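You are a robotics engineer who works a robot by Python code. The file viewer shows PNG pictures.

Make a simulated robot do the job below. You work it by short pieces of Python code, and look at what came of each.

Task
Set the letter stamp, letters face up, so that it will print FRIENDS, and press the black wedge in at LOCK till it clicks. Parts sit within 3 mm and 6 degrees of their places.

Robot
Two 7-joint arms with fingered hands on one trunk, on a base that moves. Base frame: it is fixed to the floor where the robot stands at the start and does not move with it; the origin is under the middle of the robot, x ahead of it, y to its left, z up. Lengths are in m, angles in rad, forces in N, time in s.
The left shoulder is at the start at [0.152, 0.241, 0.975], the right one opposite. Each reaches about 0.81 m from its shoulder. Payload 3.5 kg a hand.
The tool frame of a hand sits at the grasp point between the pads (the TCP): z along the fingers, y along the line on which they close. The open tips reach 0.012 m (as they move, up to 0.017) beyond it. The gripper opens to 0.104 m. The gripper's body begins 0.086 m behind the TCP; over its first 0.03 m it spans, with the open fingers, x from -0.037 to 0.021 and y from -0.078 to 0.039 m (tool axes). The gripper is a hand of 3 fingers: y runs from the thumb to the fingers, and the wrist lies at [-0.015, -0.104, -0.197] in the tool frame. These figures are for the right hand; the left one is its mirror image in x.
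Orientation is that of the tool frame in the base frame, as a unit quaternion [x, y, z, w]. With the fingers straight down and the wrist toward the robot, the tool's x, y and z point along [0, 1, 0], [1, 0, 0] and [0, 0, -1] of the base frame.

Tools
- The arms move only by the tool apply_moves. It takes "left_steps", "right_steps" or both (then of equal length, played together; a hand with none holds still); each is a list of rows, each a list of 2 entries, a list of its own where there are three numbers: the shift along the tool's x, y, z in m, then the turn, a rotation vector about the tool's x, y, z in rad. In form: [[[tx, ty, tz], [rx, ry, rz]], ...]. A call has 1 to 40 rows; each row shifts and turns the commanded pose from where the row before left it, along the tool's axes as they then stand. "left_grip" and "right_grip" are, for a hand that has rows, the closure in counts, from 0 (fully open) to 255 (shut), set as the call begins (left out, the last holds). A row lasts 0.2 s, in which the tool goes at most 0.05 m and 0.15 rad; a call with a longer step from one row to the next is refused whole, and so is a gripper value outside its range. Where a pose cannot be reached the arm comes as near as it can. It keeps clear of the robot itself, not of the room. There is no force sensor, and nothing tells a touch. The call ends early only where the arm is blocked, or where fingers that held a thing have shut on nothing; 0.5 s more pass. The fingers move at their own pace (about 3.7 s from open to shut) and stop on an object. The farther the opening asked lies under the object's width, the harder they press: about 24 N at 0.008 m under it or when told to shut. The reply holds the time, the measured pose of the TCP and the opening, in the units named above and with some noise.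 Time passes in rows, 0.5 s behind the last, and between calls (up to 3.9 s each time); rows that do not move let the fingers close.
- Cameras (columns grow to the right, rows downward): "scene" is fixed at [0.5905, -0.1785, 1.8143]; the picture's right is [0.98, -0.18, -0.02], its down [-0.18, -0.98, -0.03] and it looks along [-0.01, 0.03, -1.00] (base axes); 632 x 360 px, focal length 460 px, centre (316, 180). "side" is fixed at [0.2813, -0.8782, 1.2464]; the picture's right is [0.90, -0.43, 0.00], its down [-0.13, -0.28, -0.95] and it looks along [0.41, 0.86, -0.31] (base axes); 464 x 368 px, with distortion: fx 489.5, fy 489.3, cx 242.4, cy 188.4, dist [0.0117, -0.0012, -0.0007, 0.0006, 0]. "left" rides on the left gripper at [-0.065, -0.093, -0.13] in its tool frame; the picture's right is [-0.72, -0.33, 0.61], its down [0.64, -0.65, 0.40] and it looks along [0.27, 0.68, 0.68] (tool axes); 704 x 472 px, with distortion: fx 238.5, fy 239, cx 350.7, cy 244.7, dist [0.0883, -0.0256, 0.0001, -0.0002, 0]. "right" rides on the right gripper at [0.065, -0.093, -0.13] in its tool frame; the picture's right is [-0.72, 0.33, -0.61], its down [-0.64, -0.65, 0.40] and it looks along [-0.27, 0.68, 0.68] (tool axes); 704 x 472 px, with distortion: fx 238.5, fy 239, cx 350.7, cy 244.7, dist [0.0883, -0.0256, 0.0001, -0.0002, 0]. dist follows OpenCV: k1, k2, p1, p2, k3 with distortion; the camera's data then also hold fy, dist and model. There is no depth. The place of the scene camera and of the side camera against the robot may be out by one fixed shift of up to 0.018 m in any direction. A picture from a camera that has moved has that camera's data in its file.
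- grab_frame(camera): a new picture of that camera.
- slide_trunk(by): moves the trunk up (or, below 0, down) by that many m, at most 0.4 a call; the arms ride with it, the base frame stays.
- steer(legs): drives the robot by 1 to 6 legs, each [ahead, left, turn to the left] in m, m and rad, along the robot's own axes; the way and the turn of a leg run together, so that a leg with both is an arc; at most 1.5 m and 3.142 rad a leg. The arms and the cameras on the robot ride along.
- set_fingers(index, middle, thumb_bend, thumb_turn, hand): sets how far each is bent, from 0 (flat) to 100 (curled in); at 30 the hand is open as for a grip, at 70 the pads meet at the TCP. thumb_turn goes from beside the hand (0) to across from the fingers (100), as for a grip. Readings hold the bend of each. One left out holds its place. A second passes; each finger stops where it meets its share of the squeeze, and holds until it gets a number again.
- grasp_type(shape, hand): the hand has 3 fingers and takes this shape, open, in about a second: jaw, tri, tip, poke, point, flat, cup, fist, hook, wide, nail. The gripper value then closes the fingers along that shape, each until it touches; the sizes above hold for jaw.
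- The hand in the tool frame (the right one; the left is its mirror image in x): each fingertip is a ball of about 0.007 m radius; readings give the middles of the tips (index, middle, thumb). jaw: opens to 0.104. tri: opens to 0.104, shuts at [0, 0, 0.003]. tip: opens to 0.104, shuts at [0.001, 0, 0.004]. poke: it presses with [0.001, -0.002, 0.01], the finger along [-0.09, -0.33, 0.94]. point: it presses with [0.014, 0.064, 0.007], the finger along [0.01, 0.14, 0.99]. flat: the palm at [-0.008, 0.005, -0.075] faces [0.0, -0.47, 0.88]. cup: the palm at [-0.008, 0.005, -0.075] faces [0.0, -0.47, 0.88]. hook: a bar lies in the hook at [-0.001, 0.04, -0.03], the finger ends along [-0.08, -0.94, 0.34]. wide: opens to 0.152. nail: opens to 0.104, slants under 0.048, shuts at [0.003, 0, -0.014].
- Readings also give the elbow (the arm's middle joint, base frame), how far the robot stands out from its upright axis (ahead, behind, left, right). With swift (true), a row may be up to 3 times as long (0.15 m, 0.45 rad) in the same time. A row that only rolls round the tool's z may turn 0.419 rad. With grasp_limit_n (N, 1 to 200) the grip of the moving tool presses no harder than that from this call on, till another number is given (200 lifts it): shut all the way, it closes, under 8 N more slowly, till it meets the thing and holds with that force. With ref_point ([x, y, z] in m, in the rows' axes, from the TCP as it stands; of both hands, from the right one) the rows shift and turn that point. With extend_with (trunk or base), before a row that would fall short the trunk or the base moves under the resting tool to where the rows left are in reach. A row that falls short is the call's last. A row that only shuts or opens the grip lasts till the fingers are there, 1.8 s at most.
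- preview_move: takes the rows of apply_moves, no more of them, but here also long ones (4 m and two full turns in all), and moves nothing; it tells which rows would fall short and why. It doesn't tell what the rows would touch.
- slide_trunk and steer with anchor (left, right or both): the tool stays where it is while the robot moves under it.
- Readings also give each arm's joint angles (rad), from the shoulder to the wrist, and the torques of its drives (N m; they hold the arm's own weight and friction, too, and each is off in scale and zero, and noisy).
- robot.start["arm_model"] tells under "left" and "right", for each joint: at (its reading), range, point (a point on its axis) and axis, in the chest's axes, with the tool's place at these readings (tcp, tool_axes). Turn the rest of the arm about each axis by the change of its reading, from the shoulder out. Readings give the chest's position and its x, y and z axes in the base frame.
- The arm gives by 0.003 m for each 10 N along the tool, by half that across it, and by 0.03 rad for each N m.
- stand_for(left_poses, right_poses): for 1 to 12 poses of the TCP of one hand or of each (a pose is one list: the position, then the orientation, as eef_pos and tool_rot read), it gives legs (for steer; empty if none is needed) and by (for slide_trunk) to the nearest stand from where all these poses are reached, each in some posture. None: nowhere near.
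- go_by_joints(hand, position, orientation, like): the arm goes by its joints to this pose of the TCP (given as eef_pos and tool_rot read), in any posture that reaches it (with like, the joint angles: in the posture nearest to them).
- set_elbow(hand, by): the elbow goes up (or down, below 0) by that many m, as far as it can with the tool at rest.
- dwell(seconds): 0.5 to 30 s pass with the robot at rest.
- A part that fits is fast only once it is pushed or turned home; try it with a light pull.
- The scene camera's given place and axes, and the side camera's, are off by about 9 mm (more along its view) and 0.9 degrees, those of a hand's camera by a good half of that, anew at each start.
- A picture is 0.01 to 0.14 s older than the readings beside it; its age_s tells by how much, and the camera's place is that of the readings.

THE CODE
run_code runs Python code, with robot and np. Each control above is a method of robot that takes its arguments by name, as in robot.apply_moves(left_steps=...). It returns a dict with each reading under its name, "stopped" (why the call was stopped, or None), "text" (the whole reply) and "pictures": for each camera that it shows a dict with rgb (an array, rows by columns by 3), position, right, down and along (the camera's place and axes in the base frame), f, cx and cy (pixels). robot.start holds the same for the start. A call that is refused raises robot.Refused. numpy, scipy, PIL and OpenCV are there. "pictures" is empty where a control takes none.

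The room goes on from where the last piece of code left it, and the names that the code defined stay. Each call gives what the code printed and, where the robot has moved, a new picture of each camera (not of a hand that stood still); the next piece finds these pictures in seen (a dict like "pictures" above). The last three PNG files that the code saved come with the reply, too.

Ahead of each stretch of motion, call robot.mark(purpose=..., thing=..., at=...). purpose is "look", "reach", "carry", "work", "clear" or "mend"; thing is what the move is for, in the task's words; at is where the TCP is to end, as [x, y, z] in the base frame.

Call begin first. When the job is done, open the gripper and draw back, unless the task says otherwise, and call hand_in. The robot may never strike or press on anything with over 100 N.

Request:
begin()

```text
The code runs in /workdir/runs/start0.
clock: 0.0
left_eef_pos: [0.5672, 0.0342, 1.2229]
left_tool_rot: [0.707, 0.707, 0.0, 0.0]
left_width: 0.1035
left_shape: jaw
left_bend: [30.0, 30.0, 30.0, 97.0]
left_fingertips: [[-0.0054, 0.0578, 0.0027], [0.0118, 0.0585, 0.0037], [0.0001, -0.0589, 0.0016]]
left_joint angles: [2.754, -0.136, -0.937, 0.531, 1.101, -2.007, 0.613]
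left_joint torques: [11.09, 3.67, 0.53, 0.71, -0.22, 0.58, -0.04]
left_elbow: [0.3471, 0.1766, 1.1992]
right_eef_pos: [0.4436, -0.306, 1.1101]
right_tool_rot: [0.707, 0.707, -0.001, 0.0]
right_width: 0.1037
right_shape: jaw
right_bend: [30.0, 30.0, 30.0, 97.0]
right_fingertips: [[0.0058, 0.0576, 0.0034], [-0.0108, 0.0593, 0.0037], [0.0005, -0.0594, 0.0024]]
right_joint angles: [2.702, 1.072, -1.183, 1.878, 1.78, -2.011, 0.862]
right_joint torques: [7.74, -4.94, 2.61, -1.99, -0.44, 0.37, 0.03]
right_elbow: [0.2678, -0.4911, 1.098]
trunk travel left (down, up): [-0.076, 0.678]
robot x, y, heading: [0.0004, 0.0051, -0.001]
stands out: [0.642, 0.24, 0.3, 0.564]
chest position: [0.1336, -0.0002, 0.9825]
chest axes: [[0.9288, 0.0, -0.3706], [0.0, 1.0, 0.0], [0.3706, 0.0, 0.9288]]
at 0 s; pictures: scene, right, left, side
```

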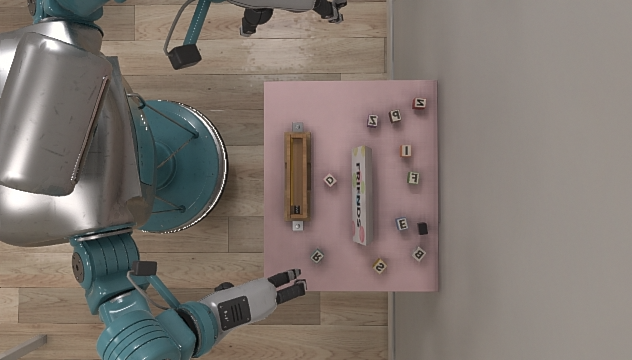

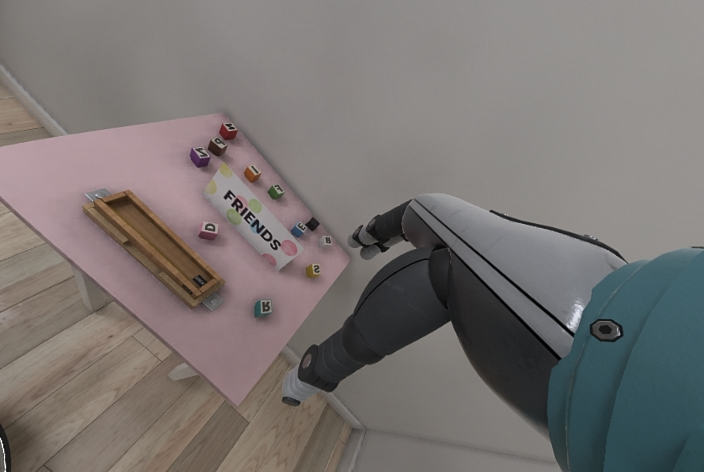

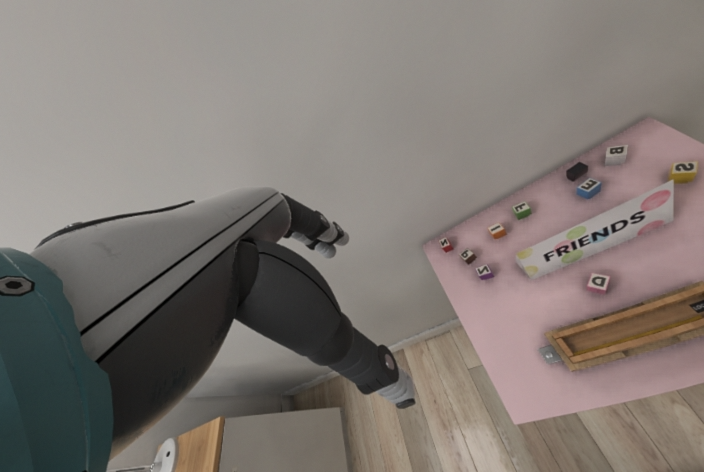

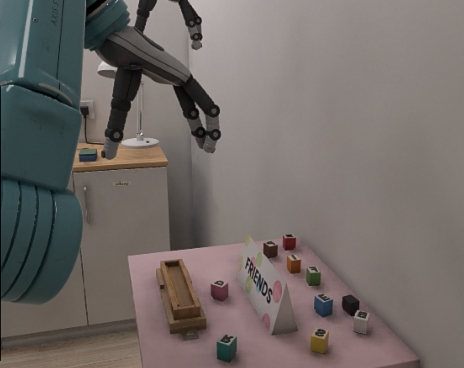

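```python
from PIL import Image
import cv2
P=robot.start['pictures']
for k,v in P.items():
    print(k,{a:(b if a!='rgb' else b.shape) for a,b in v.items()})
print({k:v for k,v in robot.start.items() if k not in('pictures',)})
def crop(pic,box,s,name):
    im=Image.fromarray(pic['rgb']).crop(box)
    im=im.resize((int(im.width*s),int(im.height*s)),Image.LANCZOS); im.save(name)
crop(P['scene'],(255,70,445,300),6,'a.png')
crop(P['right'],(60,100,360,340),4.5,'b.png')
crop(P['left'],(420,110,704,390),4.5,'c.png')
```

```text
scene {'position': array([ 0.5905, -0.1785,  1.8143]), 'right': array([ 0.9838, -0.1782, -0.0172]), 'down': array([-0.1786, -0.9836, -0.025 ]), 'along': array([-0.0125,  0.0277, -0.9995]), 'f': 460.2, 'cx': 316.0, 'cy': 180.0, 'age_s': 0.041, 'rgb': (360, 632, 3)}
right {'position': array([ 0.3507, -0.2404,  1.2384]), 'right': array([ 0.3283, -0.7183,  0.6135]), 'down': array([-0.6528, -0.6419, -0.4022]), 'along': array([ 0.6826, -0.2685, -0.6796]), 'f': 238.5, 'cx': 350.7, 'cy': 244.7, 'fy': 239.0, 'dist': array([ 0.0883, -0.0256,  0.0001, -0.0002,  0.    ]), 'model': 'radial', 'age_s': 0.03, 'rgb': (472, 704, 3)}
left {'position': array([ 0.4741, -0.0296,  1.3536]), 'right': array([-0.3249, -0.7193, -0.614 ]), 'down': array([-0.6527,  0.6404, -0.4049]), 'along': array([ 0.6844,  0.2692, -0.6776]), 'f': 238.5, 'cx': 350.7, 'cy': 244.7, 'fy': 239.0, 'dist': array([ 0.0883, -0.0256,  0.0001, -0.0002,  0.    ]), 'model': 'radial', 'age_s': 0.053, 'rgb': (472, 704, 3)}
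side {'position': array([ 0.2813, -0.8782,  1.2464]), 'right': array([ 0.9007, -0.4345,  0.    ]), 'down': array([-0.1335, -0.2767, -0.9516]), 'along': array([ 0.4134,  0.8571, -0.3072]), 'f': 489.5, 'cx': 242.4, 'cy': 188.4, 'fy': 489.3, 'dist': array([ 0.0117, -0.0012, -0.0007,  0.0006,  0.    ]), 'model': 'radial', 'age_s': 0.054, 'rgb': (368, 464, 3)}
{'stopped': None, 'text': 'clock: 0.0\nleft_eef_pos: [0.5672, 0.0342, 1.2229]\nleft_tool_rot: [0.707, 0.707, 0.0, 0.0]\nleft_width: 0.1035\nleft_shape: jaw\nleft_bend: [30.0, 30.0, 30.0, 97.0]\nleft_fingertips: [[-0.0054, 0.0578, 0.0027], [0.0118, 0.0585, 0.0037], [0.0001, -0.0589, 0.0016]]\nleft_joint angles: [2.754, -0.136, -0.937, 0.531, 1.101, -2.007, 0.613]\nleft_joint torques: [11.09, 3.67, 0.53, 0.71, -0.22, 0.58, -0.04]\nleft_elbow: [0.3471, 0.1766, 1.1992]\nright_eef_pos: [0.4436, -0.306, 1.1101]\nright_tool_rot: [0.707, 0.707, -0.001, 0.0]\nright_width: 0.1037\nright_shape: jaw\nright_bend: [30.0, 30.0, 30.0, 97.0]\nright_fingertips: [[0.0058, 0.0576, 0.0034], [-0.0108, 0.0593, 0.0037], [0.0005, -0.0594, 0.0024]]\nright_joint angles: [2.702, 1.072, -1.183, 1.878, 1.78, -2.011, 0.862]\nright_joint torques: [7.74, -4.94, 2.61, -1.99, -0.44, 0.37, 0.03]\nright_elbow: [0.2678, -0.4911, 1.098]\ntrunk travel left (down, up): [-0.076, 0.678]\nrobot x, y, heading: [0.0004, 0.0051, -0.001]\nstands out: [0.642, 0.24, 0.3, 0.564]\nchest position: [0.1336, -0.0002, 0.9825]\nchest axes: [[0.9288, 0.0, -0.3706], [0.0, 1.0, 0.0], [0.3706, 0.0, 0.9288]]', 'clock': 0.0, 'left_eef_pos': [0.5672, 0.0342, 1.2229], 'left_tool_rot': [0.707, 0.707, 0.0, 0.0], 'left_width': 0.1035, 'left_shape': 'jaw', 'left_bend': [30.0, 30.0, 30.0, 97.0], 'left_fingertips': [[-0.0054, 0.0578, 0.0027], [0.0118, 0.0585, 0.0037], [0.0001, -0.0589, 0.0016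]], 'left_joint angles': [2.754, -0.136, -0.937, 0.531, 1.101, -2.007, 0.613], 'left_joint torques': [11.09, 3.67, 0.53, 0.71, -0.22, 0.58, -0.04], 'left_elbow': [0.3471, 0.1766, 1.1992], 'right_eef_pos': [0.4436, -0.306, 1.1101], 'right_tool_rot': [0.707, 0.707, -0.001, 0.0], 'right_width': 0.1037, 'right_shape': 'jaw', 'right_bend': [30.0, 30.0, 30.0, 97.0], 'right_fingertips': [[0.0058, 0.0576, 0.0034], [-0.0108, 0.0593, 0.0037], [0.0005, -0.0594, 0.0024]], 'right_joint angles': [2.702, 1.072, -1.183, 1.878, 1.78, -2.011, 0.862], 'right_joint torques': [7.74, -4.94, 2.61, -1.99, -0.44, 0.37, 0.03], 'right_elbow': [0.2678, -0.4911, 1.098], 'trunk travel left (down, up)': [-0.076, 0.678], 'robot x, y, heading': [0.0004, 0.0051, -0.001], 'stands out': [0.642, 0.24, 0.3, 0.564], 'chest position': [0.1336, -0.0002, 0.9825], 'chest axes': [[0.9288, 0.0, -0.3706], [0.0, 1.0, 0.0], [0.3706, 0.0, 0.9288]], 'arm_model': {'left': {'at': [2.75343, -0.13579, -0.93759, 0.53145, 1.1006, -2.00643, 0.61244], 'range': [[-1.15192, 2.96706], [-0.40143, 2.56563], [-2.56563, 2.56563], [0.03491, 2.51327], [-2.86234, 2.86234], [-2.00713, 2.00713], [-3.00197, 3.00197]], 'point': [[0.02, 0.1735, 0.0], [0.02, 0.2405, 0.0], [0.0539, 0.2283, 0.083], [0.1162, 0.1768, 0.2801], [0.1384, 0.1481, 0.3664], [0.1431, 0.0494, 0.5279], [0.1901, 0.0495, 0.4994]], 'axis': [[0.0, -1.0, 0.0], [-0.9256, 0.0, 0.3784], [-0.375, 0.1353, -0.9171], [0.7159, -0.5862, -0.3792], [-0.0248, 0.5214, -0.8529], [-0.2976, -0.8184, -0.4916], [-0.8547, -0.001, 0.519]], 'slides': [False, False, False, False, False, False, False], 'tcp': [0.3132, 0.0345, 0.3833], 'tool_axes': [[-0.001, 1.0, 0.0003], [0.9289, 0.0008, 0.3703], [0.3703, 0.0006, -0.9289]]}, 'right': {'at': [2.70247, 1.07093, -1.18316, 1.8771, 1.77954, -2.0101, 0.86219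], 'range': [[-1.15192, 2.96706], [-0.40143, 2.56563], [-2.56563, 2.56563], [0.03491, 2.51327], [-2.86234, 2.86234], [-2.00713, 2.00713], [-3.00197, 3.00197]], 'point': [[0.02, -0.1735, 0.0], [0.02, -0.2405, 0.0], [0.0384, -0.3199, 0.0392], [0.0816, -0.4925, 0.1566], [0.082, -0.4514, 0.2407], [0.071, -0.3212, 0.3777], [0.118, -0.3212, 0.3491]], 'axis': [[0.0, -1.0, 0.0], [0.9051, 0.0, -0.4252], [0.2038, -0.8777, 0.4338], [-0.979, -0.1812, 0.0934], [-0.0582, 0.6877, 0.7236], [0.394, -0.6502, 0.6496], [0.855, -0.0001, -0.5187]], 'slides': [False, False, False, False, False, False, False], 'tcp': [0.2411, -0.3062, 0.2332], 'tool_axes': [[-0.0002, 1.0, -0.0007], [0.9288, 0.0005, 0.3706], [0.3706, -0.0005, -0.9288]]}}}
at 0 s; pictures: a.png, b.png, c.png
```

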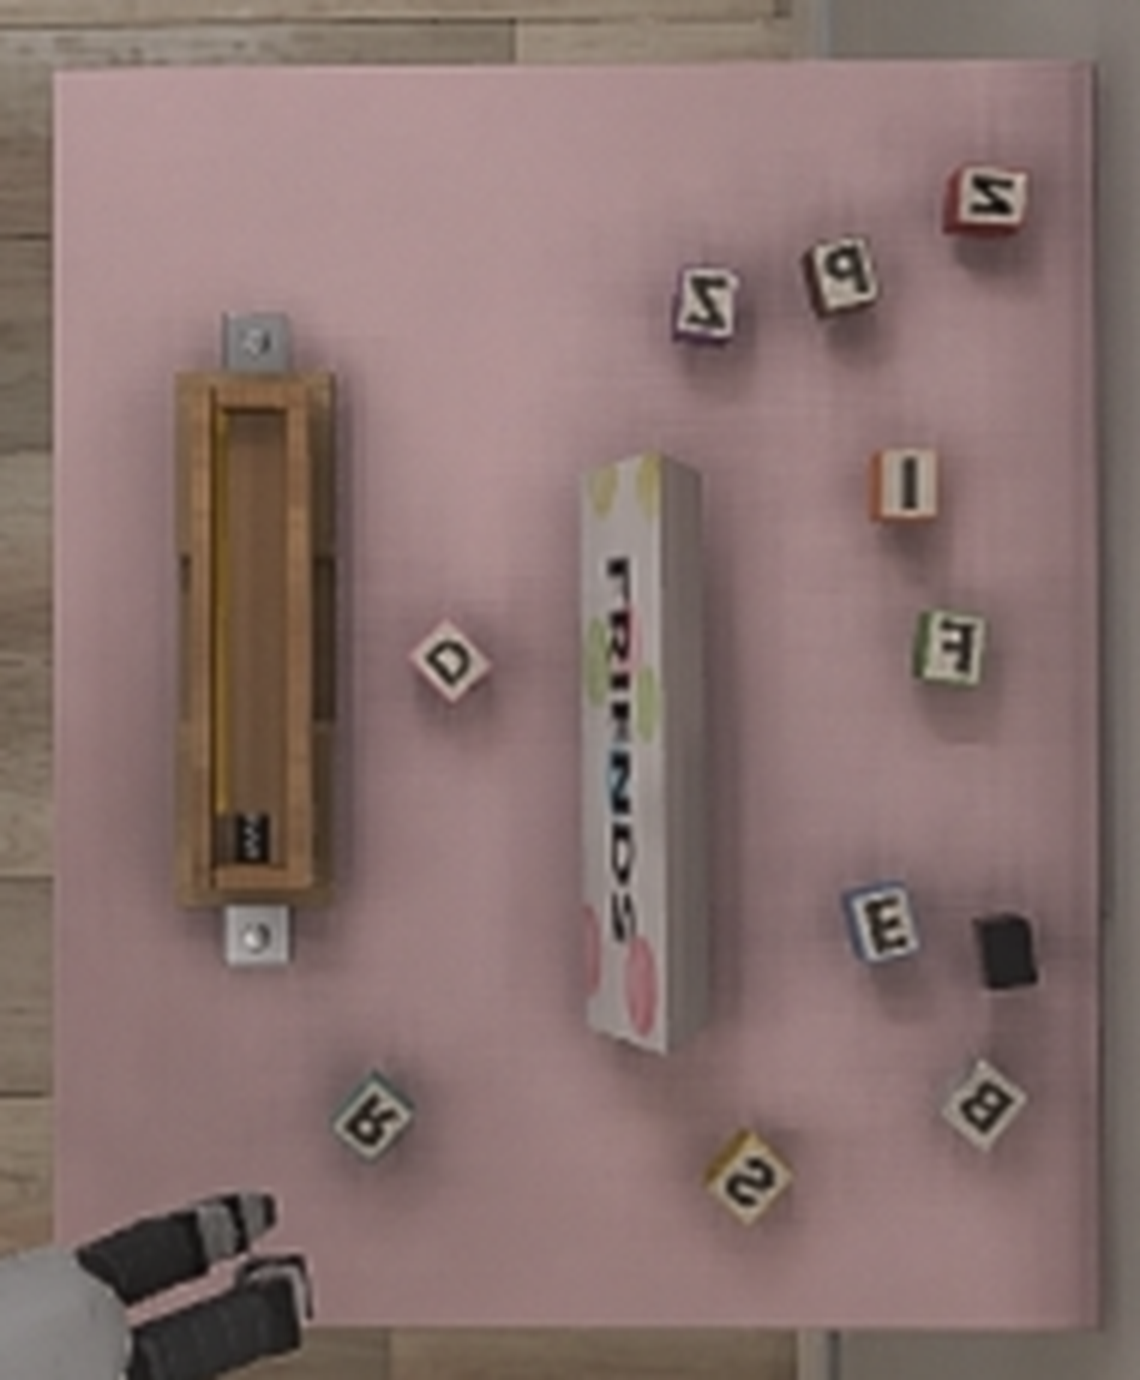

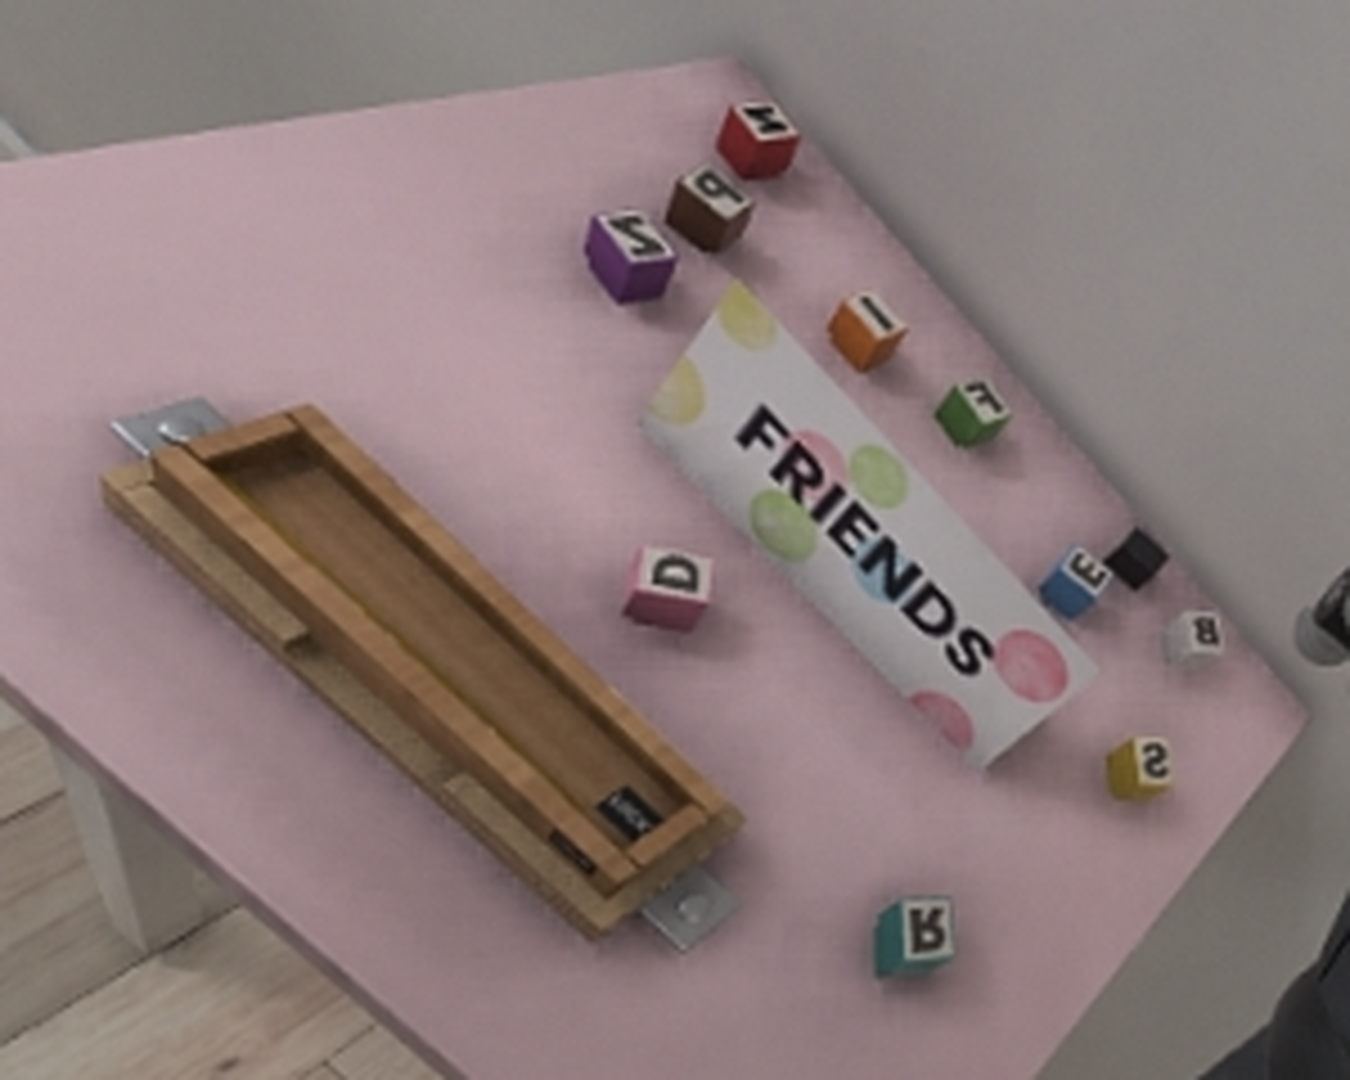

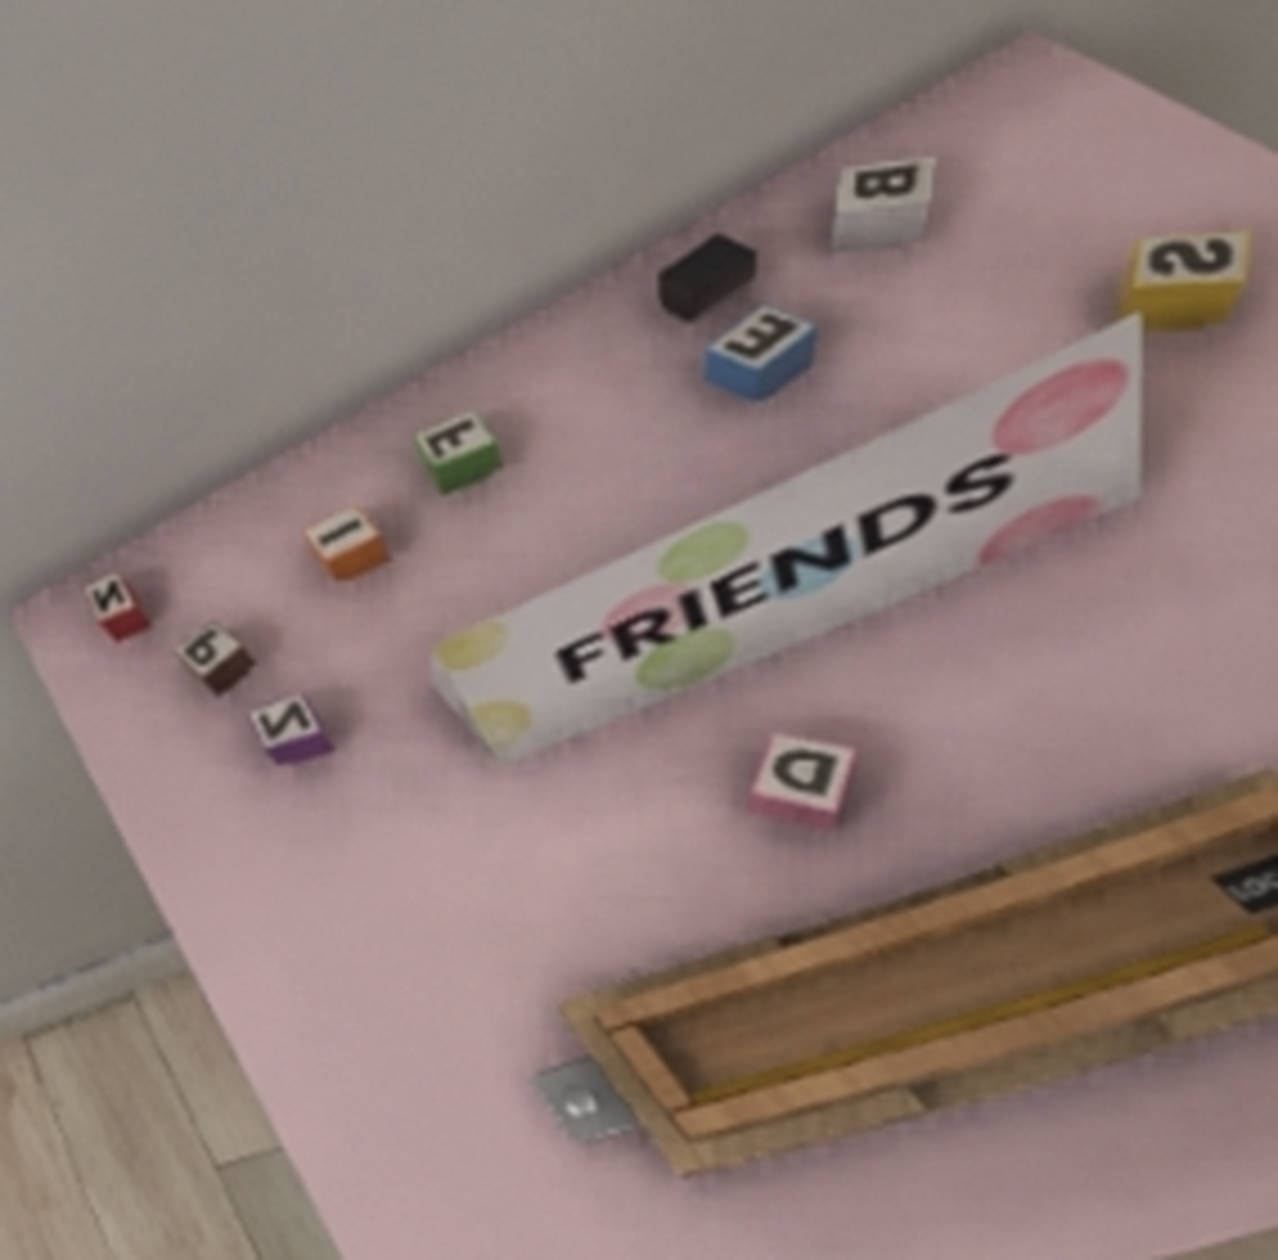

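```python
def avg(cam,n=8):
    acc=None
    for i in range(n):
        r=robot.grab_frame(camera=cam); p=r['pictures'][cam]
        acc=p['rgb'].astype(float) if acc is None else acc+p['rgb']
    q=dict(p); q['rgb']=np.clip(acc/n,0,255).astype(np.uint8); q['f32']=acc/n
    return q,r
A0={}
for c in ['scene','side','left','right']:
    A0[c],r=avg(c)
print(r['clock'], r['text'])
crop(A0['side'],(120,215,430,368),5,'a.png')
crop(A0['side'],(145,250,245,368),10,'b.png')
crop(A0['side'],(255,225,385,360),10,'c.png')
```

```text
Traceback (most recent call last):
  File "code2", line 12, in <module>
    print(r['clock'], r['text'])
          ~^^^^^^^^^
KeyError: 'clock'
at 0 s; pictures: none, as the robot has not moved
```

```python
print(r.keys(), r['text'])
crop(A0['side'],(120,215,430,368),5,'a.png')
crop(A0['side'],(145,250,245,368),10,'b.png')
crop(A0['side'],(255,225,385,360),10,'c.png')
```

```text
dict_keys(['stopped', 'text', 'taken', 'pictures']) taken
at 0 s; pictures: a.png, b.png, c.png
```

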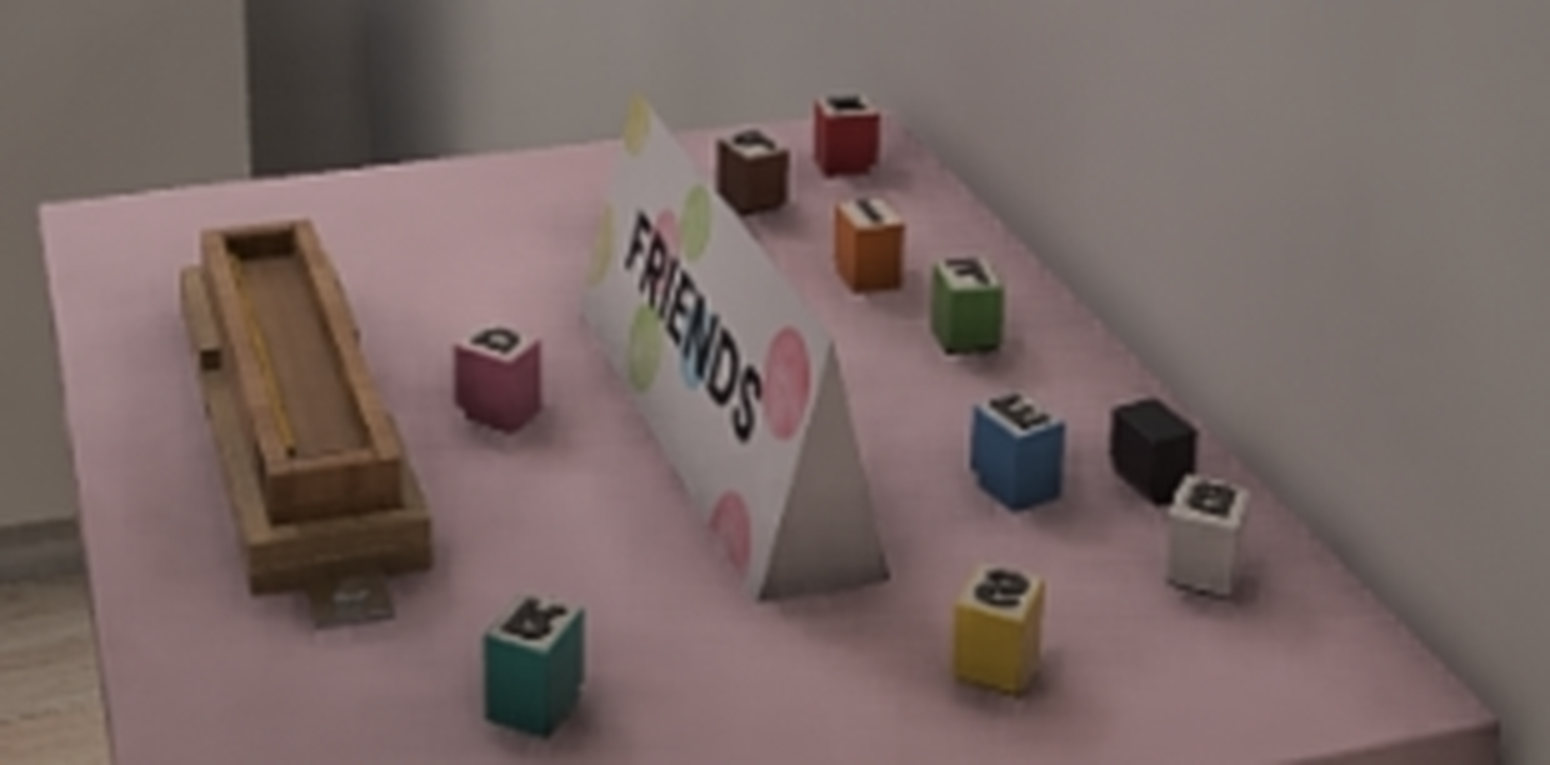

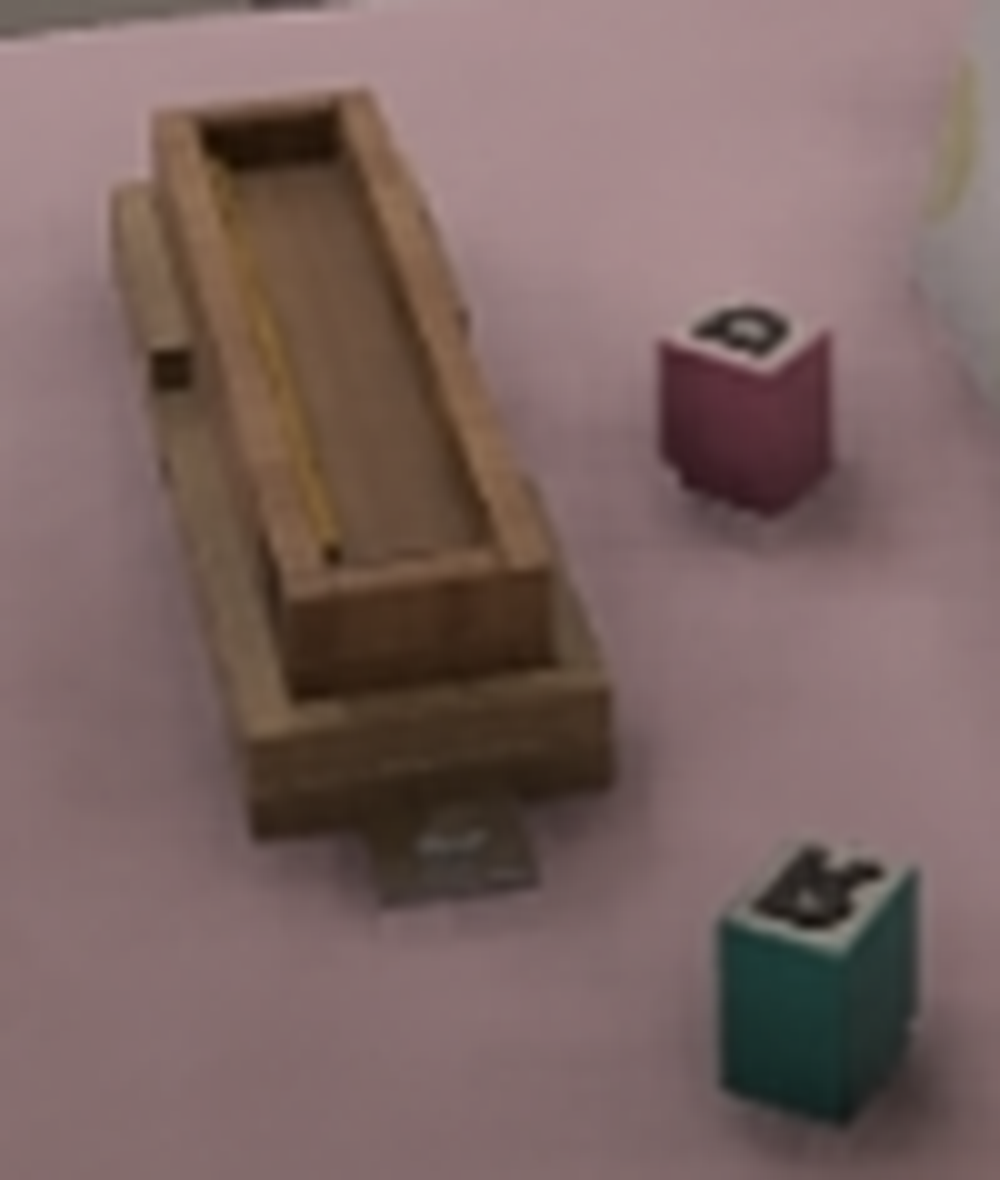

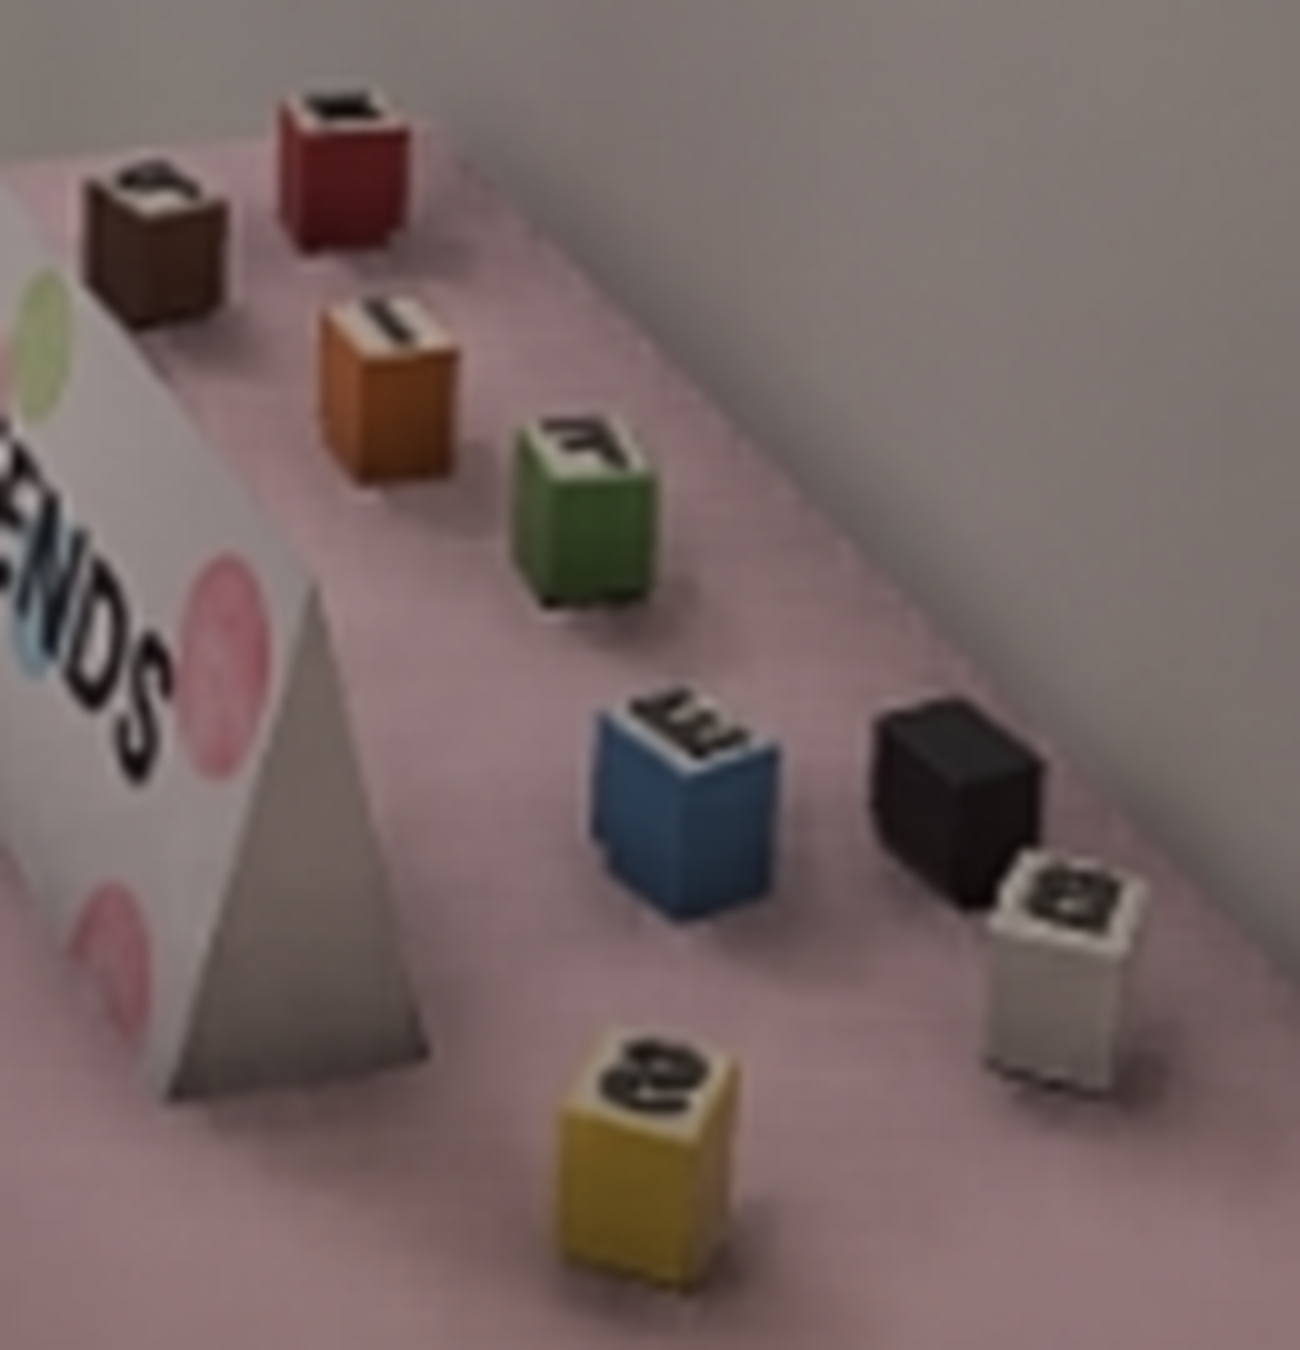

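```python
from scipy.spatial.transform import Rotation as Rot
from scipy.optimize import least_squares
np.set_printoptions(precision=4,suppress=True,linewidth=160)
def camR(p):
    M=np.array([p['right'],p['down'],p['along']]).T
    U,S,Vt=np.linalg.svd(M); return U@Vt
def proj(p,X):
    X=np.atleast_2d(X); c=(X-p['position'])@camR(p)
    x=c[:,0]/c[:,2]; y=c[:,1]/c[:,2]
    if 'dist' in p:
        k1,k2,p1,p2,k3=p['dist']; r2=x*x+y*y; k=1+k1*r2+k2*r2*r2+k3*r2**3
        x,y=x*k+2*p1*x*y+p2*(r2+2*x*x), y*k+p1*(r2+2*y*y)+2*p2*x*y
    return np.stack([p['f']*x+p['cx'],p.get('fy',p['f'])*y+p['cy']],1)
def ray(p,uv):
    xd=(uv[0]-p['cx'])/p['f']; yd=(uv[1]-p['cy'])/p.get('fy',p['f']); x,y=xd,yd
    if 'dist' in p:
        k1,k2,p1,p2,k3=p['dist']
        for i in range(30):
            r2=x*x+y*y;k=1+k1*r2+k2*r2*r2+k3*r2**3
            x,y=(xd-(2*p1*x*y+p2*(r2+2*x*x)))/k,(yd-(p1*(r2+2*y*y)+2*p2*x*y))/k
    d=camR(p)@np.array([x,y,1]); return d/np.linalg.norm(d)
def onz(p,uv,z):
    d=ray(p,uv); return p['position']+d*(z-p['position'][2])/d[2]
def tri(obs):
    A=np.zeros((3,3));b=np.zeros(3)
    for p,uv in obs:
        d=ray(p,uv);M=np.eye(3)-np.outer(d,d);A+=M;b+=M@p['position']
    return np.linalg.solve(A,b)
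S=lambda u,v:(255+u/6,70+v/6); Rr=lambda u,v:(60+u/4.5,100+v/4.5); L=lambda u,v:(420+u/4.5,110+v/4.5); D=lambda u,v:(120+u/5,215+v/5)
obs={
'N':dict(scene=S(993,196),right=Rr(767,120),left=L(108,595),side=D(846,104)),
'P':dict(scene=S(843,272),right=Rr(718,192),left=L(208,647),side=D(753,143)),
'Z':dict(scene=S(708,302),right=Rr(636,235),left=L(284,718)),
'I':dict(scene=S(911,484),right=Rr(876,315),left=L(341,531),side=D(870,212)),
'F':dict(scene=S(955,646),right=Rr(981,402),left=L(455,436),side=D(967,273)),
'E':dict(scene=S(886,925),right=Rr(1088,570),left=L(761,335),side=D(1019,413)),
'B':dict(scene=S(986,1107),right=Rr(1206,631),left=L(886,181),side=D(1211,497)),
'S':dict(scene=S(751,1181),right=Rr(1155,760),left=L(1190,256),side=D(1000,588)),
'R':dict(scene=S(372,1120),right=Rr(927,928),side=D(535,620)),
'D':dict(scene=S(449,661),right=Rr(675,573),left=L(806,772),side=D(497,342)),
'tFL':dict(scene=S(1095,61),right=Rr(735,57),left=L(12,607),side=D(897,111)),
'tFR':dict(scene=S(1103,1330),right=Rr(1309,714),left=L(1033,31),side=D(1497,721)),
'tNL':dict(scene=S(55,70),side=D(40,205),left=(517.5,424.5)),
}
for k,o in obs.items():
    X=tri([(A0[c],uv) for c,uv in o.items()])
    print(k,X,{c:(proj(A0[c],X)[0]-uv).round(1) for c,uv in o.items()})
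```

```text
N [ 0.8157 -0.0287  0.8106] {'scene': array([-7.3,  2.9]), 'right': array([ 3., -2.]), 'left': array([-4.4,  1.5]), 'side': array([4. , 1.6])}
P [ 0.7575 -0.0468  0.8105] {'scene': array([-7.1,  3.2]), 'right': array([ 3.1, -2.2]), 'left': array([-5.1,  1.3]), 'side': array([3.6, 1.7])}
Z [ 0.716  -0.0473  0.7927] {'scene': array([-4.1,  3.1]), 'right': array([5.1, 1.9]), 'left': array([-6.9,  1.3])}
I [ 0.7664 -0.1269  0.8109] {'scene': array([-7.7,  3.1]), 'right': array([ 3.2, -2.6]), 'left': array([-5.8,  1.6]), 'side': array([3.7, 1.9])}
F [ 0.771  -0.1881  0.8111] {'scene': array([-7.7,  3.4]), 'right': array([ 3.4, -3.1]), 'left': array([-6.5,  2.4]), 'side': array([3.6, 2.1])}
E [ 0.7283 -0.2819  0.8125] {'scene': array([-7.6,  3. ]), 'right': array([ 2.8, -2.8]), 'left': array([-8.3,  2.3]), 'side': array([3.4, 2. ])}
B [ 0.7514 -0.3523  0.8129] {'scene': array([-7.7,  2.9]), 'right': array([ 2.9, -3. ]), 'left': array([-9.2,  2.8]), 'side': array([3. , 2.6])}
S [ 0.6631 -0.3637  0.8133] {'scene': array([-7.8,  3.1]), 'right': array([ 2.9, -3.5]), 'left': array([-10.8,   2.7]), 'side': array([3.1, 2.2])}
R [ 0.5354 -0.3145  0.8085] {'scene': array([-6.8,  0.8]), 'right': array([ 2. , -6.3]), 'side': array([4.6, 3.1])}
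D [ 0.5891 -0.1601  0.8128] {'scene': array([-8. ,  3.1]), 'right': array([ 4. , -3.2]), 'left': array([-9.1,  0.4]), 'side': array([3.6, 1.5])}
tFL [0.8711 0.0188 0.7776] {'scene': array([-6.8,  3.1]), 'right': array([ 3.9, -1.1]), 'left': array([-4.5,  1.6]), 'side': array([2.9, 1.6])}
tFR [ 0.784  -0.4449  0.7815] {'scene': array([-7.8,  2.4]), 'right': array([ 3. , -2.3]), 'left': array([-10.4,   3.3]), 'side': array([2.9, 2.7])}
tNL [0.4846 0.0828 0.7855] {'scene': array([-7.2,  4.1]), 'side': array([5. , 0.3]), 'left': array([-8.8, -3.1])}
at 0 s; pictures: none, as the robot has not moved
```

```python
from PIL import ImageDraw
st=robot.start
def pose(r,h): return np.array(r[h+'_eef_pos']),Rot.from_quat(r[h+'_tool_rot']).as_matrix()
def tips(r,h):
    p,R=pose(r,h); return p+np.array(r[h+'_fingertips'])@R.T
def view(pic,box,s,pts=None,lines=None,gain=1.0,gamma=1.0,cam=None):
    a=pic['f32'] if 'f32' in pic else pic['rgb'].astype(float)
    a=np.clip(255*(a*gain/255)**gamma,0,255).astype(np.uint8)
    box=[int(round(b)) for b in box]
    im=Image.fromarray(a).crop(box); im=im.resize((int(im.width*s),int(im.height*s)),Image.BICUBIC)
    d=ImageDraw.Draw(im); c=cam or pic
    T=lambda uv:((uv[0]-box[0])*s,(uv[1]-box[1])*s)
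    if pts is not None:
        for X in pts:
            r=3
            if len(X)==4:
                r=X[3]/np.linalg.norm(X[:3]-c['position'])*c['f']*s
            u,v=T(proj(c,X[:3])[0]); d.ellipse((u-r,v-r,u+r,v+r),outline=(0,255,0))
    if lines is not None:
        for l in lines:
            a_,b_=np.array(l[0]),np.array(l[1]); col=l[2] if len(l)>2 else (0,255,0)
            uv=proj(c,a_+(b_-a_)*np.linspace(0,1,12)[:,None]); d.line([T(x) for x in uv],fill=col,width=1)
    return im
def hcat(ims):
    W=sum(i.width for i in ims);H=max(i.height for i in ims);o=Image.new('RGB',(W,H));x=0
    for i in ims:o.paste(i,(x,0));x+=i.width
    return o
def vcat(ims):
    W=max(i.width for i in ims);H=sum(i.height for i in ims);o=Image.new('RGB',(W,H));y=0
    for i in ims:o.paste(i,(0,y));y+=i.height
    return o
tp=[np.r_[x,0.007] for h in('left','right') for x in tips(st,h)]
view(A0['side'],(90,0,240,175),6,tp,gamma=0.7).save('a.png')
vcat([view(A0['scene'],(220,0,360,50),8,tp,gamma=0.7),view(A0['scene'],(190,255,330,335),8,tp,gamma=0.7)]).save('b.png')
hcat([view(A0['right'],(270,200,420,420),5,tp[3:],gamma=0.7),view(A0['left'],(280,200,430,420),5,tp[:3],gamma=0.7)]).save('c.png')
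```

```text
at 0 s; pictures: a.png, b.png, c.png
```

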